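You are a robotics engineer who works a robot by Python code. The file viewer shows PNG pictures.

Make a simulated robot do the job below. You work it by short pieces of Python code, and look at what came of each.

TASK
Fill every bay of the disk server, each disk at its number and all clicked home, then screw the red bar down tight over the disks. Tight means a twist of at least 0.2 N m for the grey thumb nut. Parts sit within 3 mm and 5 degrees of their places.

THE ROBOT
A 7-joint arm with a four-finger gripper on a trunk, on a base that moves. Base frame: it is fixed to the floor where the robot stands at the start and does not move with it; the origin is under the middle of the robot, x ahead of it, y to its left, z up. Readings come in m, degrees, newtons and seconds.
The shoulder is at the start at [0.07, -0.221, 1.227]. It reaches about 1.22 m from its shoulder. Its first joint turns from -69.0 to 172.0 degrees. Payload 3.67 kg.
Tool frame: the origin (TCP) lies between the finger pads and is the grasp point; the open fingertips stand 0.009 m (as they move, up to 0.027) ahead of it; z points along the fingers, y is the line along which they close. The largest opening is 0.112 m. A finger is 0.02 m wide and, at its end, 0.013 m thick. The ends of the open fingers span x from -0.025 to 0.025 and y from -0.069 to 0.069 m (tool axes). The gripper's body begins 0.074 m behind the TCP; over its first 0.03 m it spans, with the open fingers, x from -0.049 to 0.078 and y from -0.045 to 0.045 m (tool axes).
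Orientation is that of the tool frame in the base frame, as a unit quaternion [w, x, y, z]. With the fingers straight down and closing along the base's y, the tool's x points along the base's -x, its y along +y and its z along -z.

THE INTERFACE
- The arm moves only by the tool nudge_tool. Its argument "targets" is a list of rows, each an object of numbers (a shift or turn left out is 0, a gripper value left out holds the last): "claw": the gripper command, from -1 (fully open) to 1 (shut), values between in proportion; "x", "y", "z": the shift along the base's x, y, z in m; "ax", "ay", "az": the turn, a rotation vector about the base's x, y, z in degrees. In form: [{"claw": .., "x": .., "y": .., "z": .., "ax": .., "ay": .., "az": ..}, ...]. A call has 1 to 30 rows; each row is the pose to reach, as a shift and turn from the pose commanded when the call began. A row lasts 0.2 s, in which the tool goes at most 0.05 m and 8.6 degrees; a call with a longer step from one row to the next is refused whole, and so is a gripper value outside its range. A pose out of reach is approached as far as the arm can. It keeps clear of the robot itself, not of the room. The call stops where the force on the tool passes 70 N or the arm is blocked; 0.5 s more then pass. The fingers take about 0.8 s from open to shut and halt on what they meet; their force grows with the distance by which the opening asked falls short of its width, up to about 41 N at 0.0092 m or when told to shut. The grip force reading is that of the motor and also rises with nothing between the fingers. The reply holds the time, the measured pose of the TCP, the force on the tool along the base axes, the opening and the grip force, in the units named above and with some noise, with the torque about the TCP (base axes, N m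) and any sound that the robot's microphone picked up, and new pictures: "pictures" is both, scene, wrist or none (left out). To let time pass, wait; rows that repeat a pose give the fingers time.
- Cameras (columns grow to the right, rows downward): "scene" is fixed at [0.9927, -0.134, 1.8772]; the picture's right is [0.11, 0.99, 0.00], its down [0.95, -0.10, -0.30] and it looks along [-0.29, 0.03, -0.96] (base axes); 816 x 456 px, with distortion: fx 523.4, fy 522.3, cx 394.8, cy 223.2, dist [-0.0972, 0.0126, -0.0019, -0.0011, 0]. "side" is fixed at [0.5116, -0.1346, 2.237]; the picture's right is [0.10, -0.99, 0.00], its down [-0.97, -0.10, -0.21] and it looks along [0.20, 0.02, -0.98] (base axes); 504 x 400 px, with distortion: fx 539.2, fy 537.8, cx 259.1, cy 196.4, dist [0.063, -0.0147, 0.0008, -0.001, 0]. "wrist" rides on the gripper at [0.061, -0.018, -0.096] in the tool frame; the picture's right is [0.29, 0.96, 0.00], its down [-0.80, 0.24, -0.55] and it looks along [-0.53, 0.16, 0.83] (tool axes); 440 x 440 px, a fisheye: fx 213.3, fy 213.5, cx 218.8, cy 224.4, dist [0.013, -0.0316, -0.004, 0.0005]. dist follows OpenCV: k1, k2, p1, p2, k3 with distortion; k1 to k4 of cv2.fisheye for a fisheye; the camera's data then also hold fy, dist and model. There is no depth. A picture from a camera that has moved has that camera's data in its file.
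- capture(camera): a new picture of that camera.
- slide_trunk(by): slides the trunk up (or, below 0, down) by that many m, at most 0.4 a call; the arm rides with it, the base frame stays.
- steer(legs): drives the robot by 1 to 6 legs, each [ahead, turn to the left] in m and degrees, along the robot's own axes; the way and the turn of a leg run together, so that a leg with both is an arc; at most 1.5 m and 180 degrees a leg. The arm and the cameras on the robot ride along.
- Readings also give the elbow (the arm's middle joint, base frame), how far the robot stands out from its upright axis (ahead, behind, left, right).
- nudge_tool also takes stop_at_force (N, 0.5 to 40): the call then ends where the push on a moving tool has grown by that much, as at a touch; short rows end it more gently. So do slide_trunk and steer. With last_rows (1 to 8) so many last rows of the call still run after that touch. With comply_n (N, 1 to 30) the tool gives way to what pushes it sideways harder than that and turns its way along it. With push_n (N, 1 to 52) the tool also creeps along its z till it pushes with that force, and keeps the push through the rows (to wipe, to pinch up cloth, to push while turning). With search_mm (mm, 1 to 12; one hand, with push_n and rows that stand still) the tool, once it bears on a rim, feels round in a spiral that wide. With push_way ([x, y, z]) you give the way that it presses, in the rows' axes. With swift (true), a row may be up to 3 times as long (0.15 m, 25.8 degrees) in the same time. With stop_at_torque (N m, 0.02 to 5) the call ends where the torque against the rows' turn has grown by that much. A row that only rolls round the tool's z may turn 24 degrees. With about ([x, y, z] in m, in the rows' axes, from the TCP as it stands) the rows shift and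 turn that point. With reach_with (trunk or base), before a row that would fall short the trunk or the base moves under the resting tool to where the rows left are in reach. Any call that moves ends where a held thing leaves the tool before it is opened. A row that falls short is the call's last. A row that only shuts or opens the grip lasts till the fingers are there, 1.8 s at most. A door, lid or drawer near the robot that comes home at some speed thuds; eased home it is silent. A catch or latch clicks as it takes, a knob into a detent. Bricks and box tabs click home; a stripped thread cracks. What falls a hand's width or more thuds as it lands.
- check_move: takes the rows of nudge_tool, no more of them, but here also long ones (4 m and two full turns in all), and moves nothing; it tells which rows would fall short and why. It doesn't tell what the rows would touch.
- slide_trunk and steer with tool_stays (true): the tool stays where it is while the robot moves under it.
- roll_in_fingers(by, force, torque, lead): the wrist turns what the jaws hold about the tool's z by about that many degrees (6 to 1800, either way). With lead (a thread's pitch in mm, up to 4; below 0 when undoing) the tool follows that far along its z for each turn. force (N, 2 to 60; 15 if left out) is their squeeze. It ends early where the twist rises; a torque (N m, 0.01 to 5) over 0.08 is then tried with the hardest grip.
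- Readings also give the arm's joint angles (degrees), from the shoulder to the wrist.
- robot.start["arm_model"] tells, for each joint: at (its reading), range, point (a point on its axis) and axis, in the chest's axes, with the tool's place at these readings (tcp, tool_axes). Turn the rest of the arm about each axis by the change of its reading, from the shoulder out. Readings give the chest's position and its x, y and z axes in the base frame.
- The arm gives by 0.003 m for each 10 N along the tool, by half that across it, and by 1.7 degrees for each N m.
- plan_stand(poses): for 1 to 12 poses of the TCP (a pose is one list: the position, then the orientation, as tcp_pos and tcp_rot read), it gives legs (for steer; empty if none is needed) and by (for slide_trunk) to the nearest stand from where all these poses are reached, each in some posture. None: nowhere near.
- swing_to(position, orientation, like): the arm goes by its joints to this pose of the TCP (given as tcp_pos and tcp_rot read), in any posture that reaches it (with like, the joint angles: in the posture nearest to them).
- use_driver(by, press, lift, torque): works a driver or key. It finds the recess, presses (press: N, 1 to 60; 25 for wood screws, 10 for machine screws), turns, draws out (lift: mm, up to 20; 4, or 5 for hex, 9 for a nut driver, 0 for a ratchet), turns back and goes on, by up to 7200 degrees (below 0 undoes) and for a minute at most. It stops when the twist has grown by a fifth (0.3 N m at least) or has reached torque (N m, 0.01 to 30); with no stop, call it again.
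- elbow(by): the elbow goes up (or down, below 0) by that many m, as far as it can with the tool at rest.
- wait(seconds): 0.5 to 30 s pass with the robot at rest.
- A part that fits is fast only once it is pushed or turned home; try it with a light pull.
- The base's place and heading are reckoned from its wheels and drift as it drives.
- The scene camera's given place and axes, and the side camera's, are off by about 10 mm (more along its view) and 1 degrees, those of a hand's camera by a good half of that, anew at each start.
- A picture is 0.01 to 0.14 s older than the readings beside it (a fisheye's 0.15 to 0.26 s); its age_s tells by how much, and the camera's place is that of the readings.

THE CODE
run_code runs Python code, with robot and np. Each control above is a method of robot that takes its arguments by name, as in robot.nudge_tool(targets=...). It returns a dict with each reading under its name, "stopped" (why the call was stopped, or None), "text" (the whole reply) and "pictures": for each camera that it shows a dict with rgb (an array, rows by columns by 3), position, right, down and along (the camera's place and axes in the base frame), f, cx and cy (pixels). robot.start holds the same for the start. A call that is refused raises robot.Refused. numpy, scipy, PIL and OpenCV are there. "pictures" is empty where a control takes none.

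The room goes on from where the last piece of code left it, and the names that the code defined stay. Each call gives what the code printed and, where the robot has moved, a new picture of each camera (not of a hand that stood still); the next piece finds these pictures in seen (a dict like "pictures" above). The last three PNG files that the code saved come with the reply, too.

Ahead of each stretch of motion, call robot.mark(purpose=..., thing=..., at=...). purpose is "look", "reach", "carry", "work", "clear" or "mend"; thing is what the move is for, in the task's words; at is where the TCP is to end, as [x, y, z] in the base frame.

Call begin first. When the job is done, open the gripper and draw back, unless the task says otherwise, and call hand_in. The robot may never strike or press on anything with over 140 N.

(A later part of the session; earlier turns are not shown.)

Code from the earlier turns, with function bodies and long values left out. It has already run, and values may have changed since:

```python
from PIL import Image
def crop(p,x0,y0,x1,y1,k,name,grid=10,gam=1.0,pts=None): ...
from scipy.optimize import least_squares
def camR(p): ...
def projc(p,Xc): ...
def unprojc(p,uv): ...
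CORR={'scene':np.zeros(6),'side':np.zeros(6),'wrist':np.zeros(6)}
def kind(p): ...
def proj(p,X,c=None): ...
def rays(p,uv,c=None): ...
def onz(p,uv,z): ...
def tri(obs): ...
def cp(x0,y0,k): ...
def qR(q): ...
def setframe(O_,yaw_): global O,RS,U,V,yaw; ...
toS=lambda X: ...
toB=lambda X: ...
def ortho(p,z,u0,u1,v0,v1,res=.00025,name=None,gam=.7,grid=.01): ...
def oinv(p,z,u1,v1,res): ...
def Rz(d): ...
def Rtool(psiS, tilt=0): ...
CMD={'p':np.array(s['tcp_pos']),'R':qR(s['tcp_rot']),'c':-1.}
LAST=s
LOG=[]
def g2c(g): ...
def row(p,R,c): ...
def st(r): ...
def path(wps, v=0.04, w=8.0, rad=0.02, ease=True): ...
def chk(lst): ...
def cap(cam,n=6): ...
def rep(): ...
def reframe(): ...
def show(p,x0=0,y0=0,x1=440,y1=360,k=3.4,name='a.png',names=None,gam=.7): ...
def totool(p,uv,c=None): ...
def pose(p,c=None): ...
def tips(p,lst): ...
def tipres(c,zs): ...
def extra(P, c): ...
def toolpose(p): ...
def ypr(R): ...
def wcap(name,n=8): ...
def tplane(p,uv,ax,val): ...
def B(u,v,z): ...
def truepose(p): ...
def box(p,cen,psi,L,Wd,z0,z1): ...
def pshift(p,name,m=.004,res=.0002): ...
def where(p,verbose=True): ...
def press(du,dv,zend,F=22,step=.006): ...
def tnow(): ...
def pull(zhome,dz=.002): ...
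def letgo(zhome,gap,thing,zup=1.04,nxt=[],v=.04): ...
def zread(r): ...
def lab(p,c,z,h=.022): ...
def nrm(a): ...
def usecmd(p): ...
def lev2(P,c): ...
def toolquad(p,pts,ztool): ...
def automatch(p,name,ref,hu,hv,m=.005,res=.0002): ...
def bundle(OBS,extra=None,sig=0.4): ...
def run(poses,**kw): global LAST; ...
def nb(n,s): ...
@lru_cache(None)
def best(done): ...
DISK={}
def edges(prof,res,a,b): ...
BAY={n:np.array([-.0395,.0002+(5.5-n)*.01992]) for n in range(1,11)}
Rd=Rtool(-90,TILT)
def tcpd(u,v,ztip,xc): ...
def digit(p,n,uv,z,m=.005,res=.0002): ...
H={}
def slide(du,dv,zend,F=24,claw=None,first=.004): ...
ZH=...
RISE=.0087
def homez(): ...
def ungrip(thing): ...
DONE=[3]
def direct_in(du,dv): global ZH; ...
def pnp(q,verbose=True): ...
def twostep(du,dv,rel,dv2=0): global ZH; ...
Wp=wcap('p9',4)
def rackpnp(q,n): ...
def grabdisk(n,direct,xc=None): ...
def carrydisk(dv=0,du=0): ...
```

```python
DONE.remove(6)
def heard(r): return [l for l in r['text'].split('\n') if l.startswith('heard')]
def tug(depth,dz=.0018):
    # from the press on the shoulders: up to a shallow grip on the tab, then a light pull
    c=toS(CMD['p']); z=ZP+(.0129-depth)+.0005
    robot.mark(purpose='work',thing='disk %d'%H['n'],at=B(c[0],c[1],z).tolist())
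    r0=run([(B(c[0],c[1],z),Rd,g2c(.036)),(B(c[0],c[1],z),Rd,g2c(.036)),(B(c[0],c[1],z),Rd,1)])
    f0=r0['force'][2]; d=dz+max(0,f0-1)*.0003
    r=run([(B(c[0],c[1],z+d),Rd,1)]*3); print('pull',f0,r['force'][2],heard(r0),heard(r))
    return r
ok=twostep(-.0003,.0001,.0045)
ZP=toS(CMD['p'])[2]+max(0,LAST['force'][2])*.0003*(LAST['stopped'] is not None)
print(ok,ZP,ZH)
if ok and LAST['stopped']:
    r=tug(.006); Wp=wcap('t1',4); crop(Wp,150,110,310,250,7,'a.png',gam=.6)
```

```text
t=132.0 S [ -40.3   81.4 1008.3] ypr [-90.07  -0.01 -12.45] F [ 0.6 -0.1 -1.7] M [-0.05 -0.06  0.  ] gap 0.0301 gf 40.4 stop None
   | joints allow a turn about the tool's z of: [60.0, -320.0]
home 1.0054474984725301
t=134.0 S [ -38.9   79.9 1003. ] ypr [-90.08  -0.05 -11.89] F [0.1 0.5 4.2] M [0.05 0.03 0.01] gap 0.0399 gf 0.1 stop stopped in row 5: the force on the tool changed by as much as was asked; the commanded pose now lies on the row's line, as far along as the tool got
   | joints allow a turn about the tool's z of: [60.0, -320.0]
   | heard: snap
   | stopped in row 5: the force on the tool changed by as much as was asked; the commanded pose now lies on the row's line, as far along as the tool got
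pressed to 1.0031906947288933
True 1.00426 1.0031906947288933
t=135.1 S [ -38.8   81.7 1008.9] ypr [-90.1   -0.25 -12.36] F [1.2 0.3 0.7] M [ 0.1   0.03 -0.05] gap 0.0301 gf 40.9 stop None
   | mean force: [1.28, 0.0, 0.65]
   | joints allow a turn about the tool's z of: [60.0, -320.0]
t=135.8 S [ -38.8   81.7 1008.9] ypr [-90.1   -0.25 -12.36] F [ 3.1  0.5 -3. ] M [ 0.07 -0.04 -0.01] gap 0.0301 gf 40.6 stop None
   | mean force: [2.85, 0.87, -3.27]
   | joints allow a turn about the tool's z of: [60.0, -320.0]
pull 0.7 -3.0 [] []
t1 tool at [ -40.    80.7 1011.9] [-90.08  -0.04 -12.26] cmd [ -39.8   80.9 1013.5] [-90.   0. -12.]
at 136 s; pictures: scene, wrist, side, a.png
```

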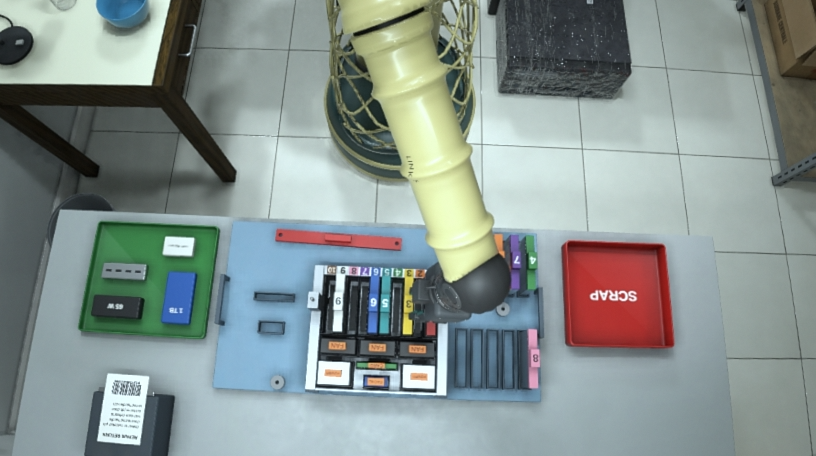

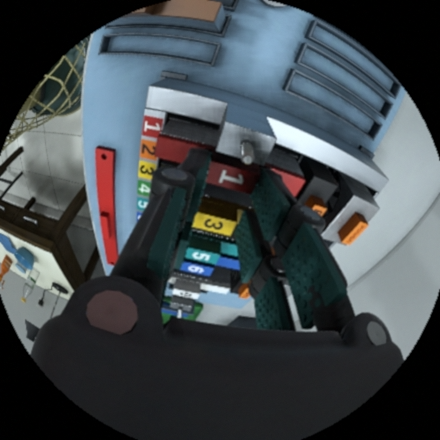

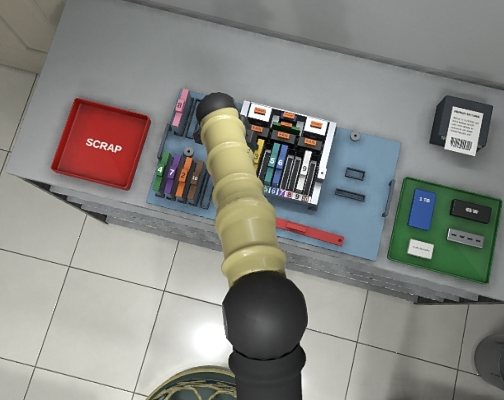

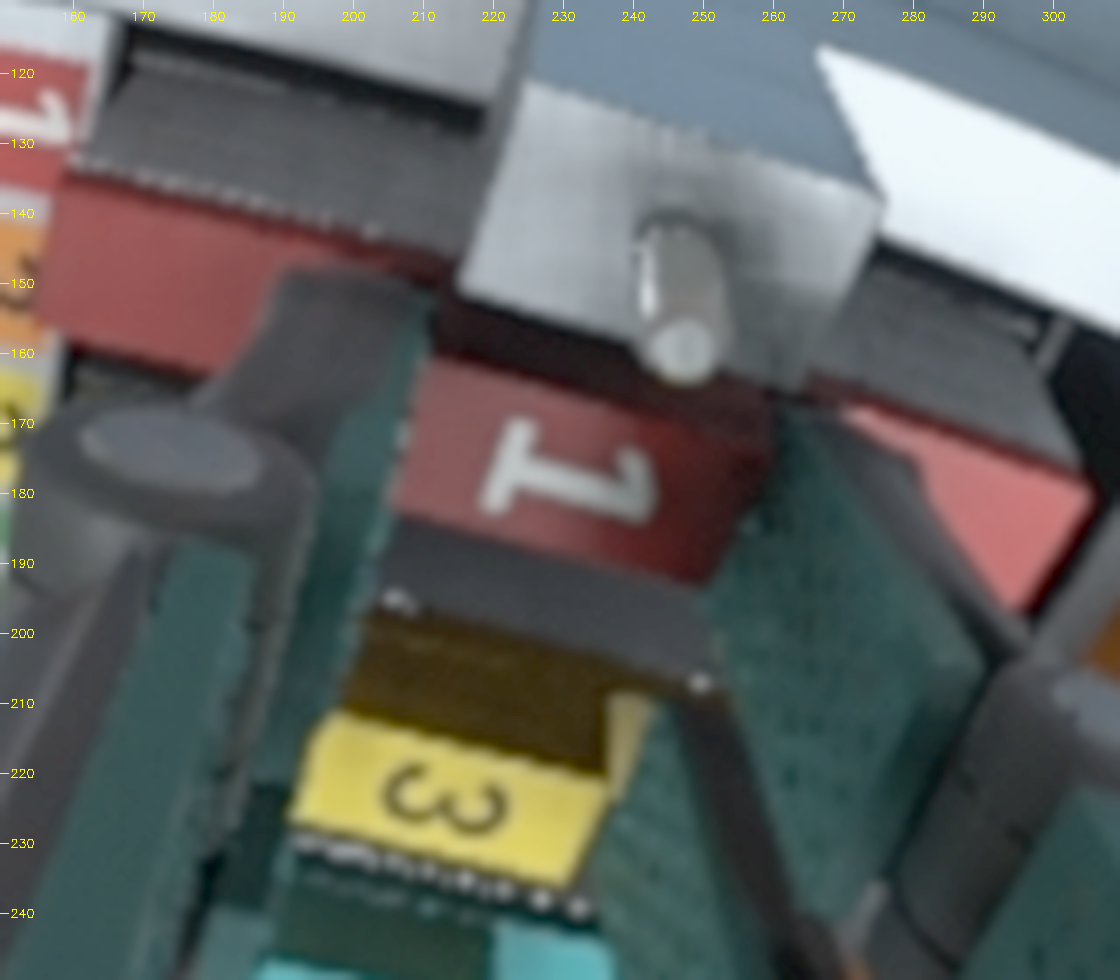

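```python
r=run([(CMD['p']+[0,0,.0015],Rd,1)]*3); print(heard(r))
```

```text
t=136.5 S [ -38.9   81.7 1008.9] ypr [-90.1   -0.25 -12.36] F [ 2.4  1.1 -5.6] M [ 0.08 -0.07 -0.04] gap 0.0301 gf 40.6 stop None
   | mean force: [3.19, 1.29, -5.25]
   | joints allow a turn about the tool's z of: [60.0, -320.0]
[]
at 137 s; pictures: scene, wrist, side
```

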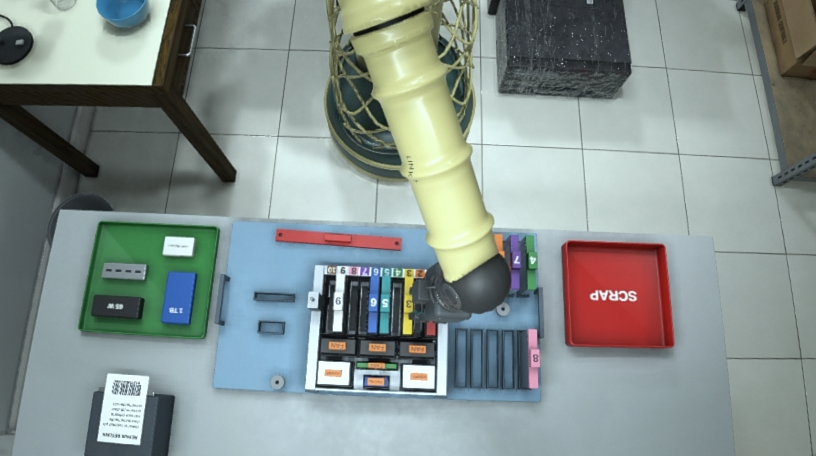

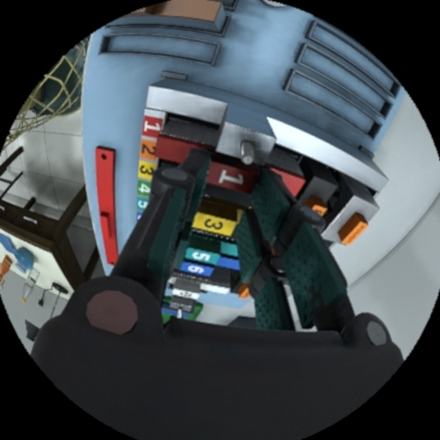

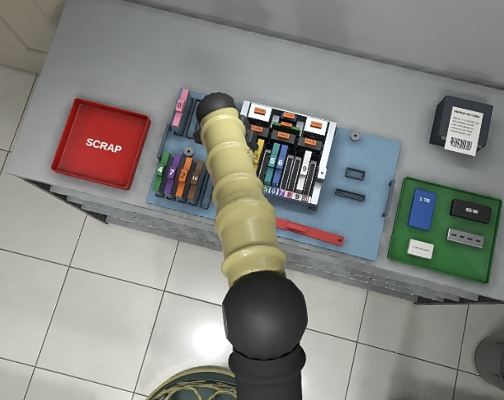

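```python
CMD['p']=CMD['p']+[0,0,-.0015]
c=toS(CMD['p']); t=B(c[0],c[1],c[2]-.002); robot.mark(purpose='clear',thing='disk 1',at=t.tolist()); run([(t,Rd,g2c(.042))])
H.clear(); H.update(n=6,xc=.018,zt=.9655)
g=tcpd(-.0393,BAY[6][1]+.0006,H['zt']+RISE+.0005,H['xc']); print(toS(g))
robot.mark(purpose='mend',thing='disk 6',at=g.tolist())
gp=g2c(.042)
run(path([(np.r_[CMD['p'][:2],1.032],Rd,gp),(np.r_[g[:2],1.032],Rd,gp),(g,Rd,gp)],v=.035,rad=.012)+[(g,Rd,1)])
Wm=wcap('m6',4); crop(Wm,150,70,310,230,7,'a.png',gam=.6)
r=run([(g+[0,0,.004],Rd,1)]*3); print(heard(r))
```

```text
t=137.3 S [ -41.2   79.9 1010.8] ypr [-90.08  -0.09 -12.37] F [ 0.5  0.9 -0.1] M [ 0.01  0.   -0.02] gap 0.0424 gf 0.0 stop None
   | joints allow a turn about the tool's z of: [60.0, -320.0]
   | heard: pop
[-0.0393 -0.0213  1.0044]
t=139.5 S [ -38.8  -21.1 1003.5] ypr [-90.08  -0.08 -12.21] F [-0.5  0.  -0.3] M [-0.01  0.01  0.05] gap 0.0299 gf 40.7 stop None
   | joints allow a turn about the tool's z of: [70.0, -320.0]
   | heard: snap
m6 tool at [ -40.2  -21.9 1005.2] [-90.06  -0.11 -12.18] cmd [ -39.3  -21.3 1004.4] [-90.   0. -12.]
t=140.3 S [ -39.6  -21.6 1008.6] ypr [-90.08  -0.08 -12.21] F [-0.3 -0.8 -1.4] M [ 0.01 -0.05  0.04] gap 0.0299 gf 41.0 stop None
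   | mean force: [-1.05, 0.71, -4.21]
   | joints allow a turn about the tool's z of: [70.0, -320.0]
   | heard: pop
['heard: pop']
at 140 s; pictures: scene, wrist, side, a.png
```

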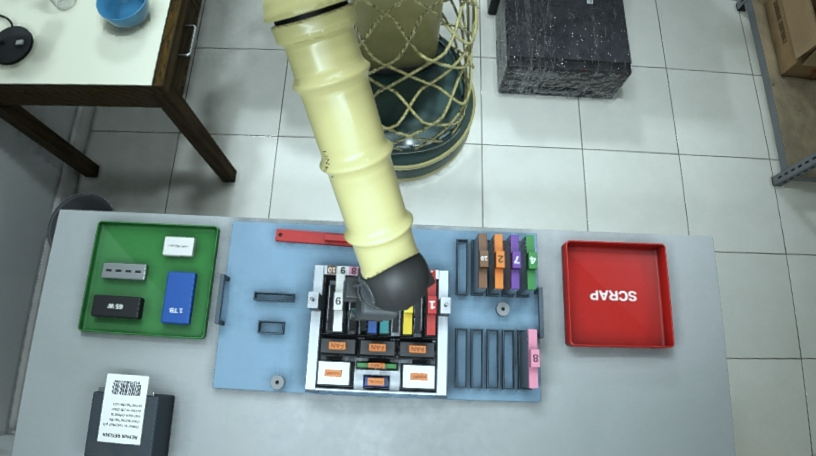

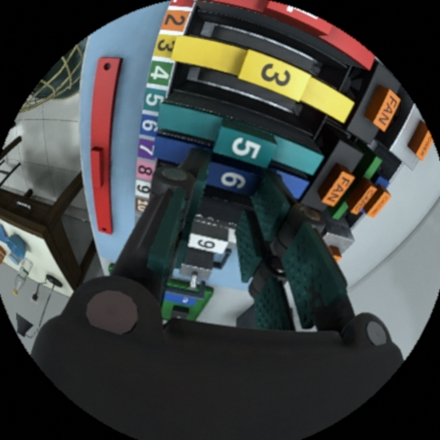

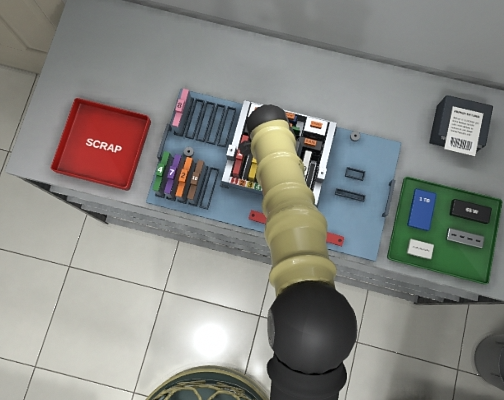

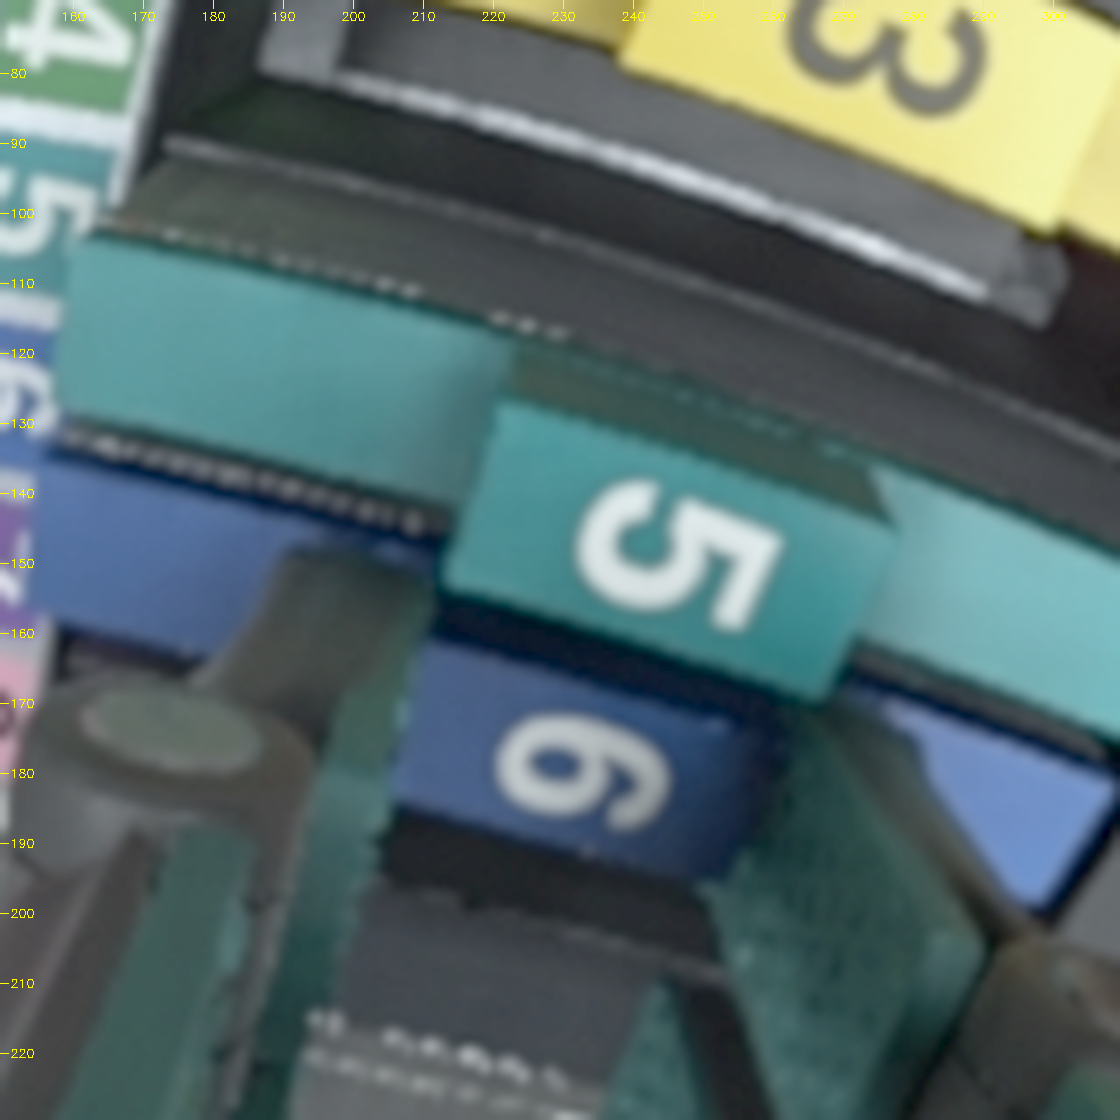

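```python
DONE.remove(1)
robot.mark(purpose='mend',thing='disk 6',at=g.tolist())
run(path([(g+[0,0,.028],Rd,1)],v=.015))
r=slide(0,0,g[2]-.016,F=28); print(heard(r)); ZH=zread(r); print(toS(CMD['p']))
```

```text
t=141.3 S [ -38.   -20.1 1031.9] ypr [-89.9    0.06 -12.38] F [-0.1 -0.  -1.9] M [-0.03  0.06 -0.05] gap 0.0299 gf 40.9 stop None
   | joints allow a turn about the tool's z of: [70.0, -320.0]
t=143.8 S [ -39.6  -20.7 1004.4] ypr [-89.92  -0.17 -12.12] F [-3.7 -0.4  2.6] M [ 0.08  0.   -0.11] gap 0.0299 gf 41.0 stop stopped in row 7: the force on the tool changed by as much as was asked; the commanded pose now lies on the row's line, as far along as the tool got
   | joints allow a turn about the tool's z of: [70.0, -320.0]
   | heard: snap
   | stopped in row 7: the force on the tool changed by as much as was asked; the commanded pose now lies on the row's line, as far along as the tool got
['heard: snap']
[-0.0393 -0.0213  1.0044]
at 144 s; pictures: scene, wrist, side
```

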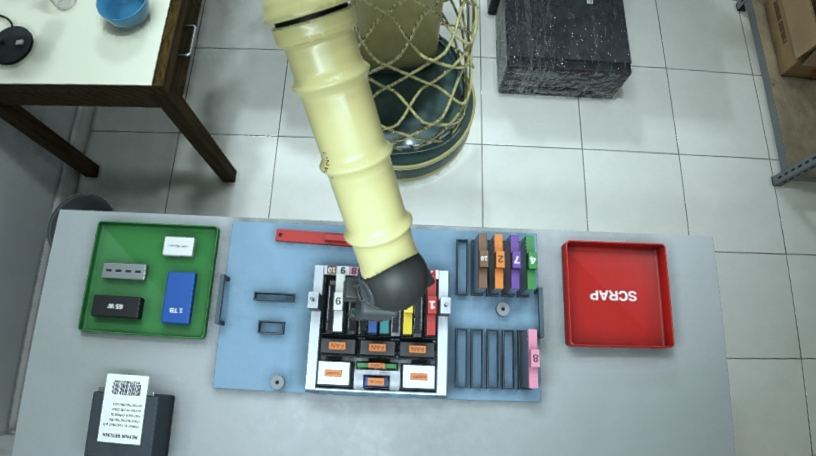

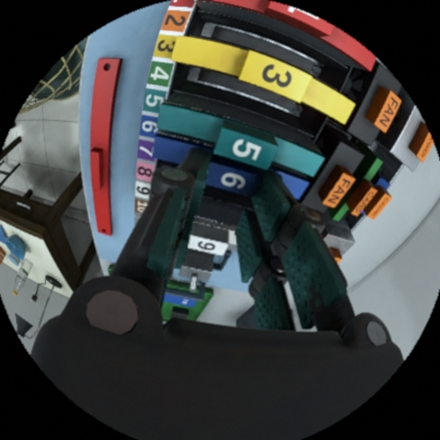

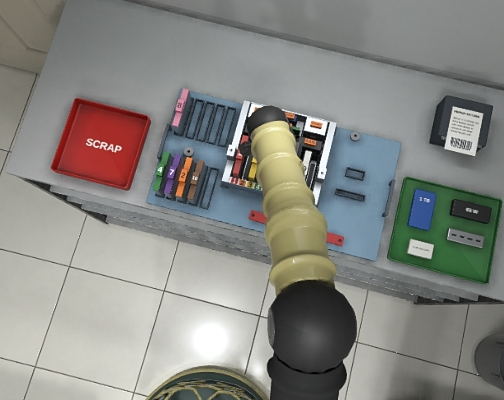

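```python
r=run([(g+[0,0,.0023],Rd,1)]*3); print(heard(r))
```

```text
t=144.4 S [ -39.6  -20.7 1004.4] ypr [-89.92  -0.17 -12.12] F [-1.9  1.5 -4.6] M [-0.01 -0.03  0.  ] gap 0.0299 gf 40.4 stop None
   | mean force: [-1.8, 1.63, -3.58]
   | joints allow a turn about the tool's z of: [70.0, -320.0]
[]
at 144 s; pictures: scene, wrist, side
```

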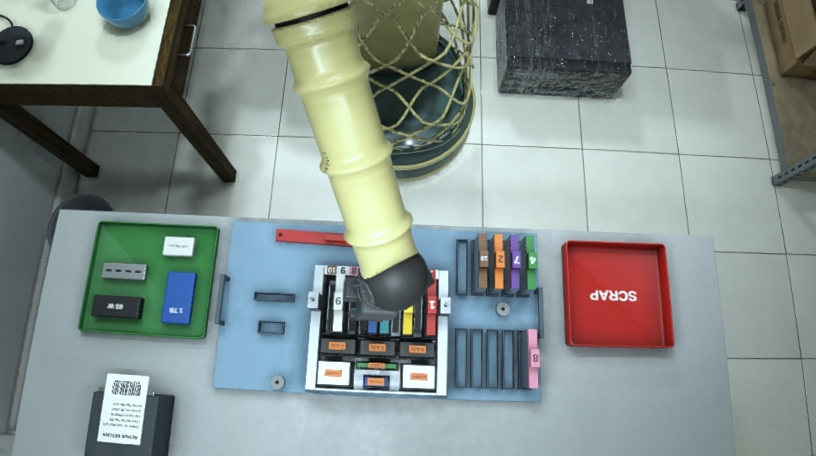

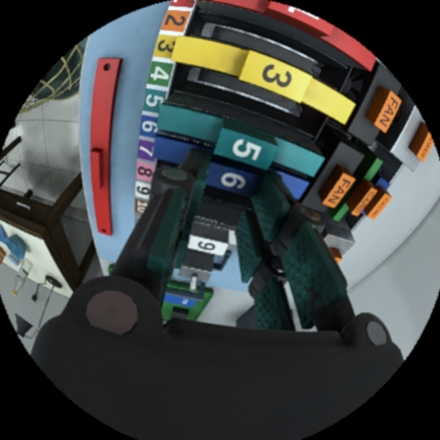

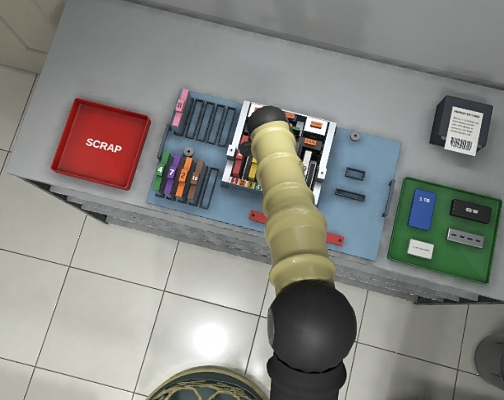

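```python
DONE.append(6)
def easeoff(z,thing,gap=.042):
    c=toS(CMD['p']); t=B(c[0],c[1],z); robot.mark(purpose='clear',thing=thing,at=t.tolist())
    r=run([(t,CMD['R'],1),(t,CMD['R'],1),(t,CMD['R'],g2c(gap))]); print(heard(r)); return r
r=easeoff(g[2]-.0003,'disk 6'); assert not heard(r)
H.clear(); H.update(n=1,xc=.016)
g=B(-.0393,.0808,1.0113)
robot.mark(purpose='mend',thing='disk 1',at=g.tolist())
r=run(path([(np.r_[CMD['p'][:2],1.034],Rd,gp),(np.r_[g[:2],1.034],Rd,gp),(g,Rd,gp)],v=.035,rad=.012)+[(g,Rd,1)]); print(heard(r))
```

```text
t=145.3 S [ -38.2  -22.6 1002.4] ypr [-89.92  -0.08 -12.05] F [1.  0.5 1.7] M [ 0.03  0.01 -0.01] gap 0.0426 gf 0.0 stop None
   | mean force: [-0.52, -0.21, 0.67]
   | joints allow a turn about the tool's z of: [70.0, -320.0]
[]
t=147.7 S [ -38.9   82.4 1007.7] ypr [-89.92  -0.17 -12.12] F [0.1 0.3 1.1] M [-0.01 -0.06 -0.01] gap 0.03 gf 40.9 stop None
   | joints allow a turn about the tool's z of: [60.0, -320.0]
   | heard: snap
['heard: snap']
at 148 s; pictures: scene, wrist, side
```

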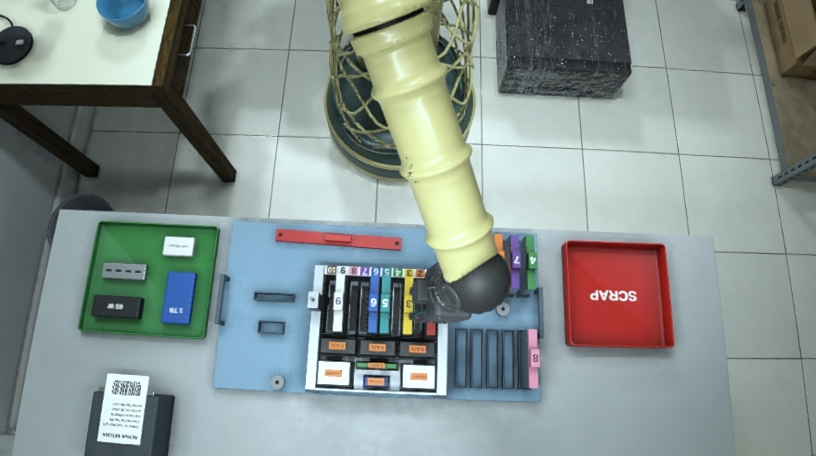

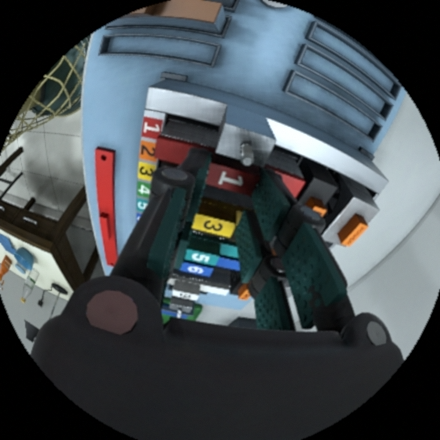

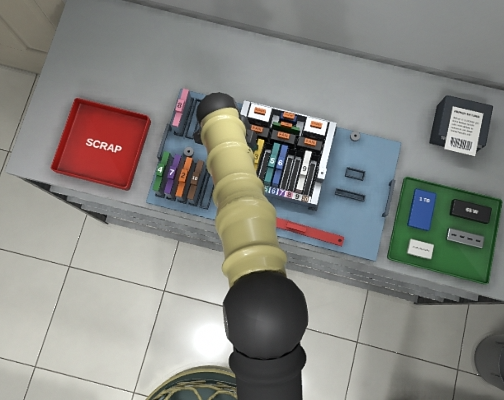

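```python
for dz in (.002,.003,.004,.005,.006):
    r=run([(g+[0,0,dz],Rd,1)]*3); print(dz,heard(r))
    if heard(r) or r['force'][2]<-8.5: break
```

```text
t=148.4 S [ -38.9   82.4 1007.7] ypr [-89.92  -0.17 -12.12] F [-1.2  0.8 -3.9] M [ 0.03 -0.07 -0.01] gap 0.03 gf 41.2 stop None
   | mean force: [-0.39, 1.01, -3.73]
   | joints allow a turn about the tool's z of: [60.0, -320.0]
0.002 []
t=149.1 S [ -38.9   82.4 1007.7] ypr [-89.92  -0.17 -12.12] F [-1.6  1.1 -6.7] M [-0.01 -0.06  0.03] gap 0.03 gf 41.5 stop None
   | mean force: [-2.24, 1.6, -7.17]
   | joints allow a turn about the tool's z of: [60.0, -320.0]
0.003 []
t=149.8 S [ -38.9   82.4 1007.7] ypr [-89.92  -0.17 -12.12] F [-2.2  1.6 -9.7] M [ 0.04 -0.07 -0.01] gap 0.03 gf 40.6 stop None
   | mean force: [-2.08, 1.75, -9.05]
   | joints allow a turn about the tool's z of: [60.0, -320.0]
0.004 []
at 150 s; pictures: scene, wrist, side
```

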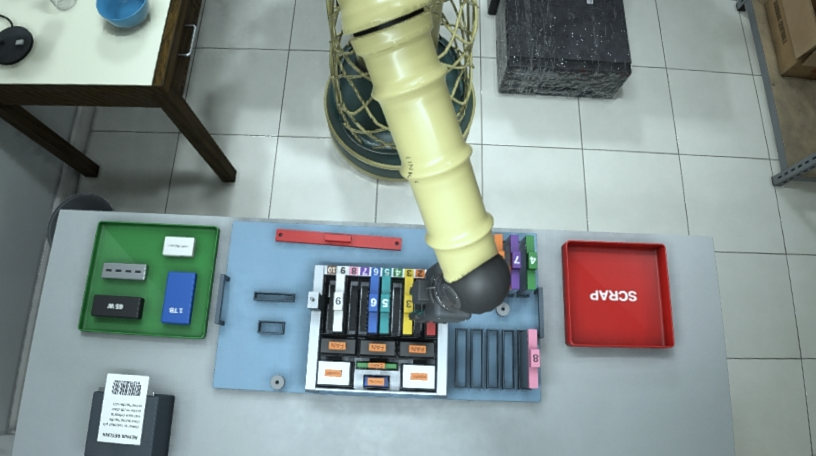

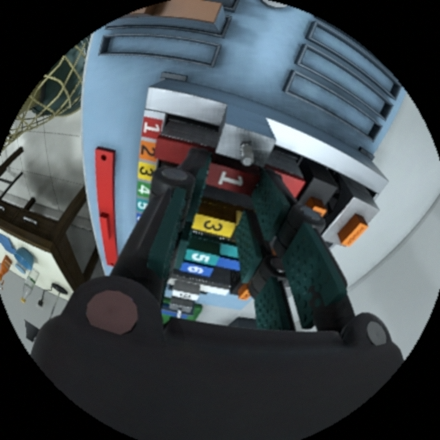

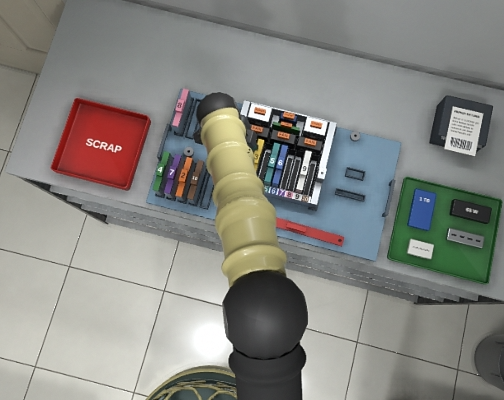

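```python
DONE.append(1)
r=easeoff(g[2]-.0005,'disk 1'); assert not heard(r)
CMD['p']=CMD['p']+[0,0,-.001]
if grabdisk(10,False): carrydisk(dv=.0008)
print([heard(x) for x in LOG[-3:]])
```

```text
t=150.9 S [ -39.1   82.4 1007.2] ypr [-90.06   0.1  -12.06] F [-0.1  1.   0. ] M [ 0.01 -0.04 -0.05] gap 0.0425 gf 0.1 stop None
   | mean force: [0.11, 0.28, 0.21]
   | joints allow a turn about the tool's z of: [60.0, -320.0]
   | heard: pop
['heard: pop']
Traceback (most recent call last):
  File "code68", line 3, in <module>
    r=easeoff(g[2]-.0005,'disk 1'); assert not heard(r)
                                           ^^^^^^^^^^^^
AssertionError
at 151 s; pictures: scene, wrist, side
```

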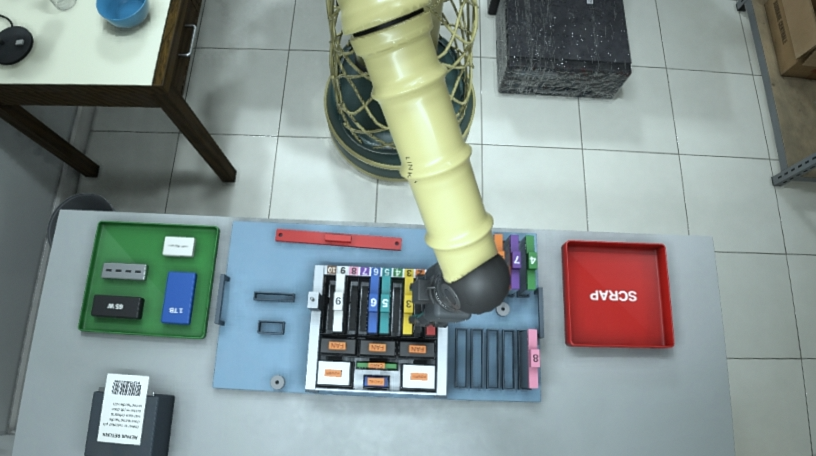

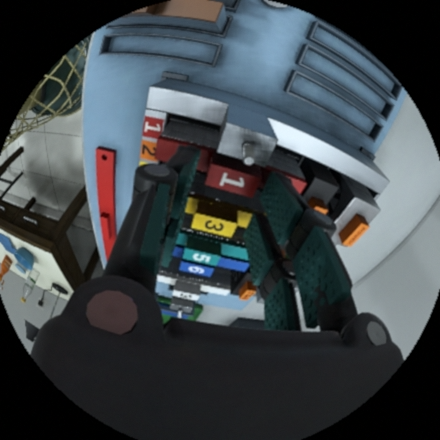

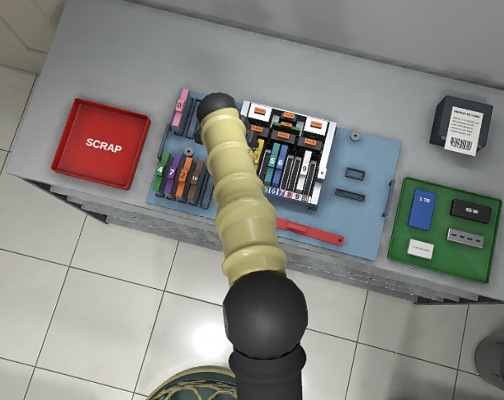

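```python
c=toS(CMD['p']); robot.mark(purpose='mend',thing='disk 1',at=B(c[0],c[1],1.003).tolist())
r=run([(B(c[0],c[1]-.0005,z),Rd,g2c(.040)) for z in (1.005,1.000,.995,.990)],stop_at_force=25); print(heard(r))
Wm=wcap('m1',6); q=usecmd(Wm); H.clear()
for n in (1,3,5,6,9): print(n,digit(q,n,BAY[n],.9837))
crop(Wm,120,100,340,300,5.5,'a.png',gam=.6)
```

```text
t=152.5 S [ -38.1   80.  1002.4] ypr [-90.    -0.12 -11.63] F [-0.1 -0.4  5.4] M [0.1  0.02 0.  ] gap 0.0402 gf 0.2 stop stopped in row 4: the force on the tool changed by as much as was asked; the commanded pose now lies on the row's line, as far along as the tool got
   | joints allow a turn about the tool's z of: [60.0, -320.0]
   | heard: snap
   | stopped in row 4: the force on the tool changed by as much as was asked; the commanded pose now lies on the row's line, as far along as the tool got
['heard: snap']
m1 tool at [ -38.8   81.5 1003.3] [-89.96  -0.08 -11.59] cmd [ -39.3   80.3 1002.4] [-90.   0. -12.]
1 (array([-0.0012, -0.0016]), 0.9524073004722595)
3 (array([-0.001 , -0.0026]), 0.7664408683776855)
5 (array([-0.0008, -0.0032]), 0.909910261631012)
6 (array([-0.0016, -0.004 ]), 0.8465197682380676)
9 (array([-0.002 , -0.0052]), 0.389598548412323)
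at 153 s; pictures: scene, wrist, side, a.png
```

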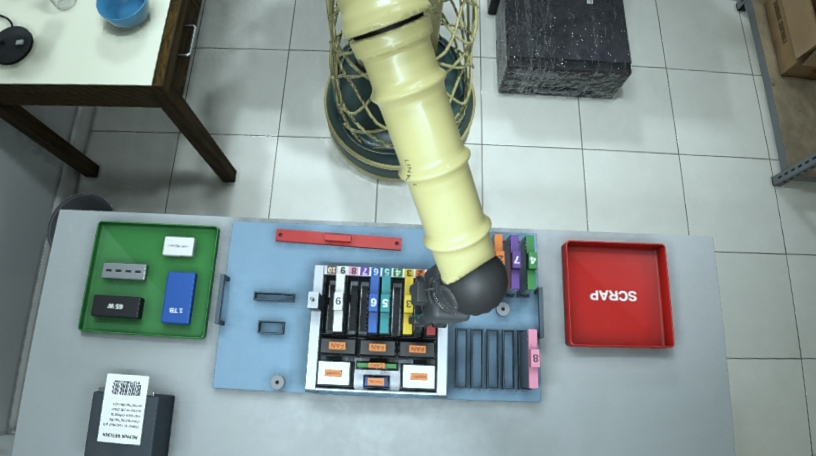

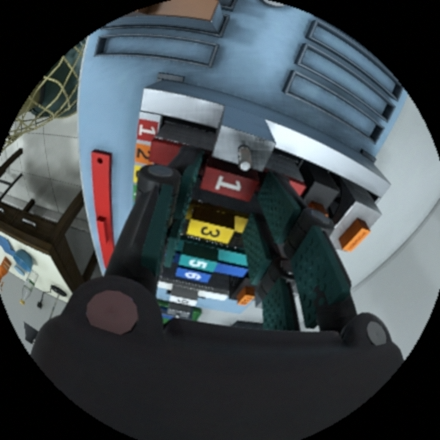

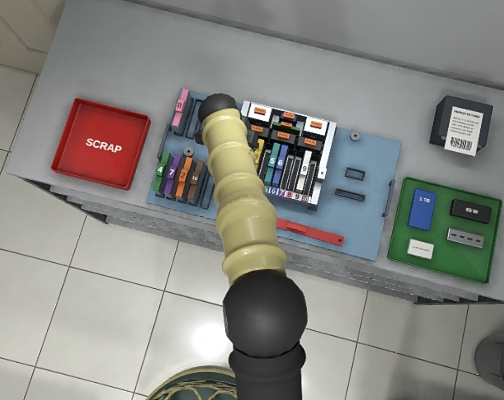

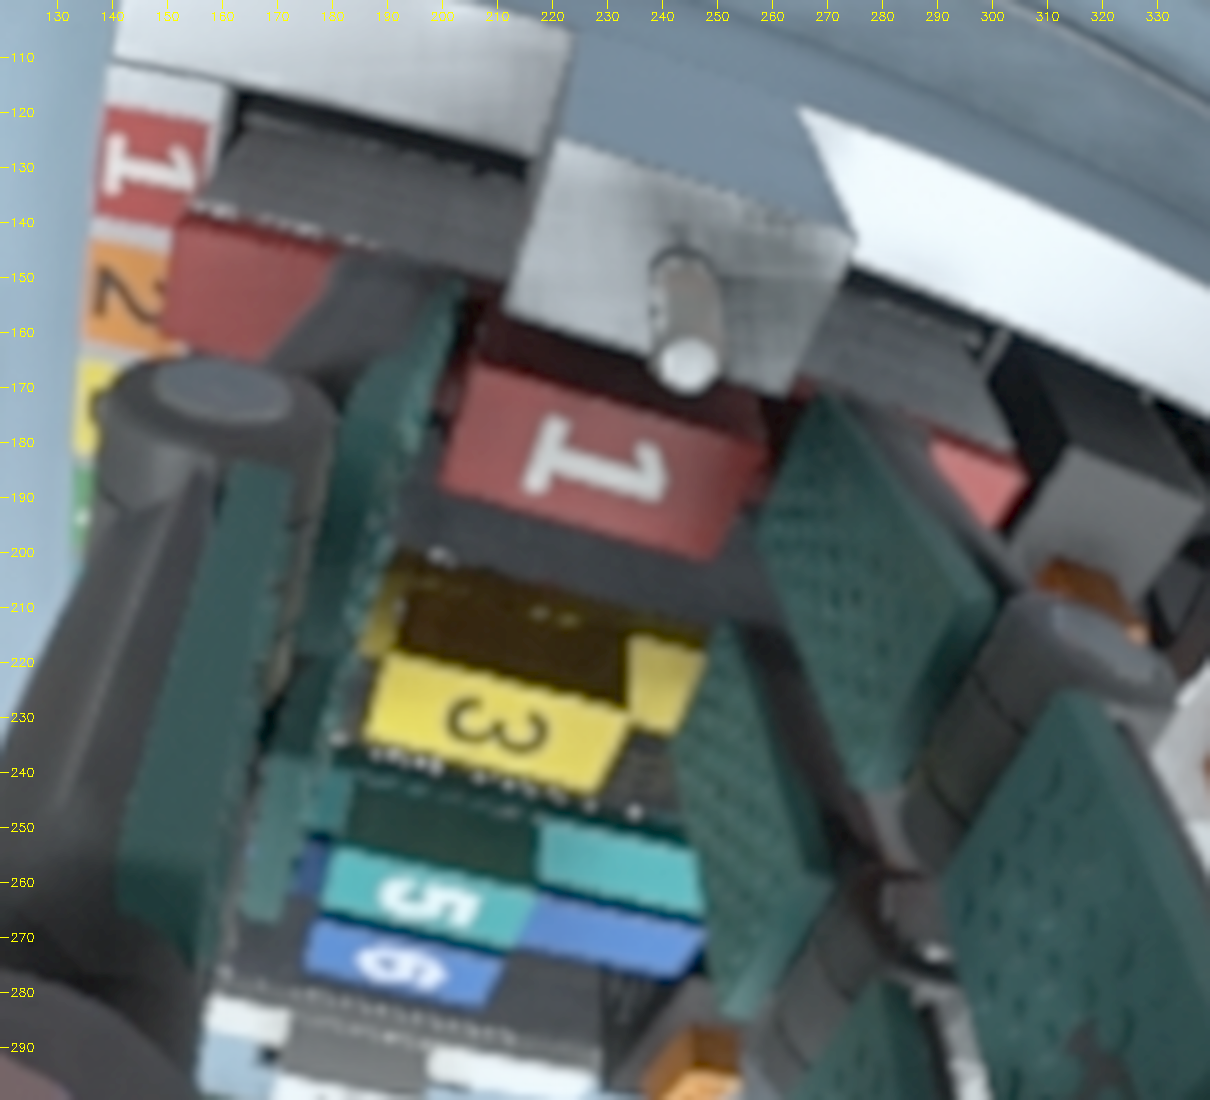

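```python
if grabdisk(10,False): carrydisk(dv=.0005)
print([heard(x) for x in LOG[-2:]],DONE)
```

```text
t=155.6 S [-124.4  172.4  995.7] ypr [-89.9    0.07 -12.22] F [ 0.2  0.  -1.6] M [ 0.   -0.01  0.01] gap 0.0301 gf 40.7 stop None
   | joints allow a turn about the tool's z of: [30.0, -330.0]
g10 tool at [-126.1  171.7  994.9] [-89.79  -0.05 -12.21] cmd [-125.9  171.1  996.7] [-90.   0. -12.]
rack [(10, [1.0, -1.8]), (2, [1.4, -0.8]), (7, [1.8, 0.0]), (4, [1.8, 1.0])] hand true-cmd [-0.7 -0.2 -3. ]
t=159.2 S [ -40.1  -97.4 1048.9] ypr [-89.9    0.07 -12.22] F [-0.6  0.3 -2.8] M [-0.02  0.02  0.01] gap 0.0301 gf 40.8 stop None
   | joints allow a turn about the tool's z of: [80.0, -310.0]
h10 tool at [ -40.5  -98.7 1049.8] [-89.99  -0.03 -12.17] cmd [ -39.5  -99.2 1050.7] [-90.   0. -12.]
labels ['lab7', 'lab8', 'd5', 'd9', 'd6'] true-cmd [-0.5  0.3 -2.1] [-0.01  0.05  0.1 ] res [ 0.   0.  -0.   0.  -1.5  0.3  0.6 -0.5 -0.   0. ]
foot error [-0.6  0.8] z 0.9499
[[], []] [3, 5, 9, 6, 1]
at 159 s; pictures: scene, wrist, side, a.png, b.png
```

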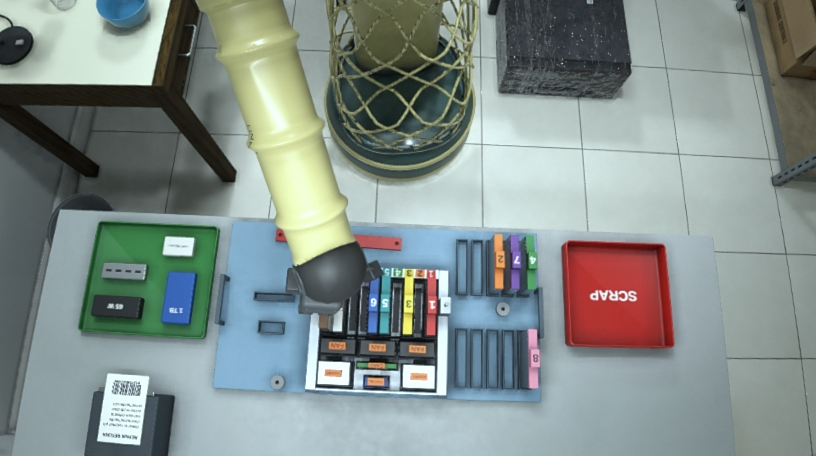

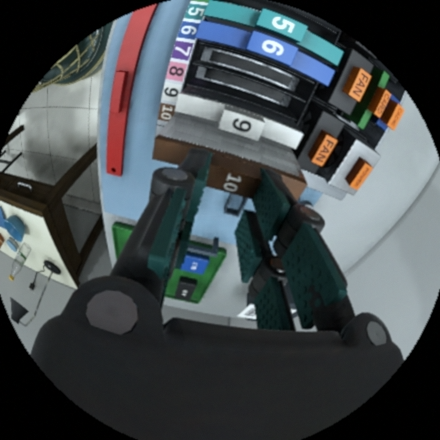

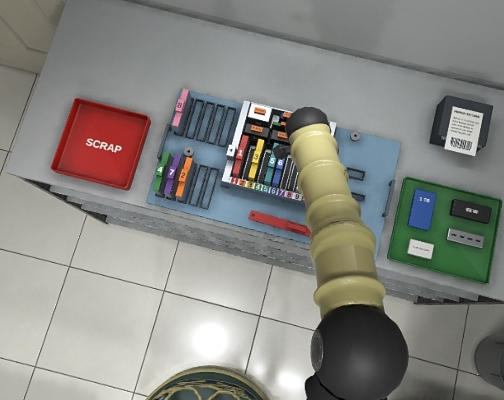

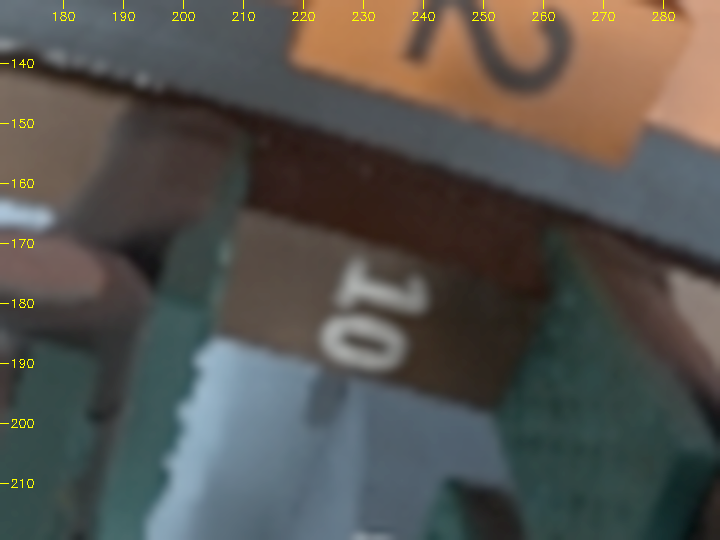

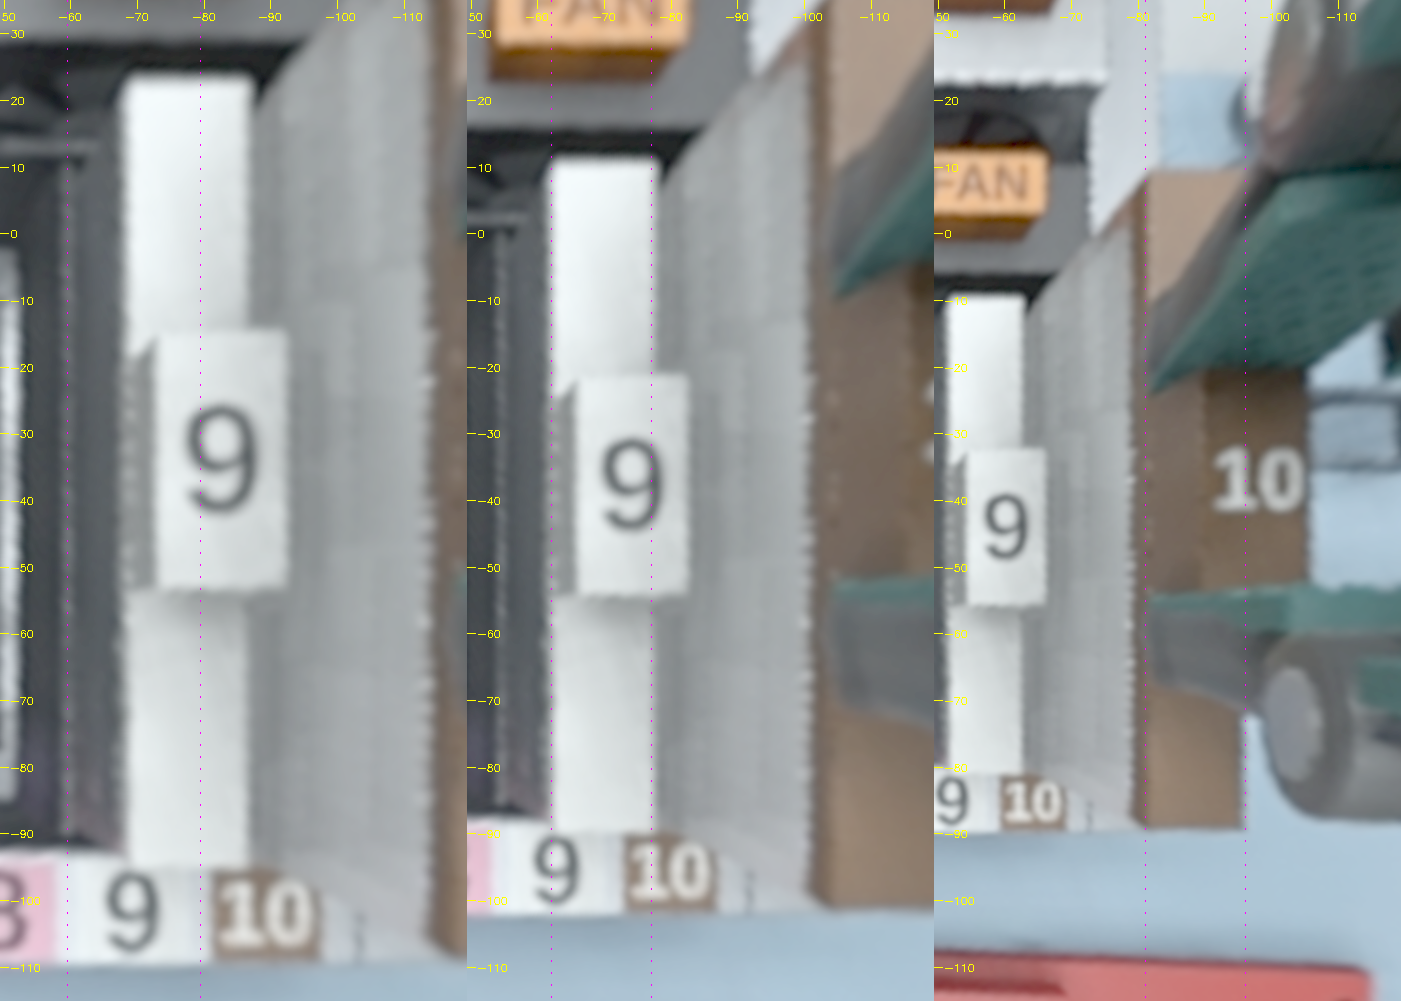

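```python
CMD['p']=CMD['p']+[0,0,-.0015]
def nopop(k): return not any('pop' in x['text'] for x in LOG[-k:])
ok=twostep(.0003,-.0008,.0075); print(ok)
assert ok and nopop(2)
if grabdisk(2,False): carrydisk(dv=.0005)
print([heard(x) for x in LOG[-2:]],DONE)
```

```text
t=161.0 S [ -38.7 -100.2 1013.3] ypr [-89.83  -0.11 -12.36] F [ 0.4 -1.6 -1.9] M [-0.17  0.04 -0.05] gap 0.0301 gf 40.4 stop None
   | joints allow a turn about the tool's z of: [80.0, -310.0]
home 1.0054474984725301
t=163.1 S [ -39.3  -98.4 1003.6] ypr [-89.83  -0.08 -11.88] F [ 0.2 -0.3  7.8] M [ 0.13 -0.08 -0.03] gap 0.0395 gf 0.0 stop stopped in row 5: the force on the tool changed by as much as was asked; the commanded pose now lies on the row's line, as far along as the tool got
   | joints allow a turn about the tool's z of: [80.0, -310.0]
   | heard: snap
   | stopped in row 5: the force on the tool changed by as much as was asked; the commanded pose now lies on the row's line, as far along as the tool got
pressed to 1.0036542735136609
True
t=166.4 S [-126.4  201.   993.3] ypr [-89.84  -0.16 -11.95] F [-0.2 -0.3  0. ] M [-0.06 -0.1  -0.03] gap 0.03 gf 40.9 stop None
   | joints allow a turn about the tool's z of: [30.0, -330.0]
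g2 tool at [-126.5  201.6  993.7] [-89.76  -0.23 -11.97] cmd [-125.9  200.   996.7] [-90.   0. -12.]
rack [(2, [1.0, -3.4]), (7, [2.2, -2.0]), (4, [2.2, -1.0])] hand true-cmd [-1.3  0.8 -3.5]
t=168.9 S [ -39.1   60.6 1048.7] ypr [-89.83  -0.09 -12.04] F [-0.5 -0.2 -2.2] M [-0.01  0.01 -0.02] gap 0.03 gf 40.5 stop None
   | joints allow a turn about the tool's z of: [60.0, -320.0]
h2 tool at [ -41.6   62.7 1048.9] [-89.85  -0.06 -11.93] cmd [ -39.5   61.1 1050.7] [-90.   0. -12.]
labels ['lab1', 'd5', 'd6', 'd1'] true-cmd [-0.5  1.1 -2.3] [0.05 0.13 0.2 ] res [-0.1  0.3 -0.1 -0.4  0.5 -0.4  0.  -0.4]
foot error [-0.8  1.7] z 0.9502
[[], []] [3, 5, 9, 6, 1, 10]
at 169 s; pictures: scene, wrist, side, a.png, b.png
```

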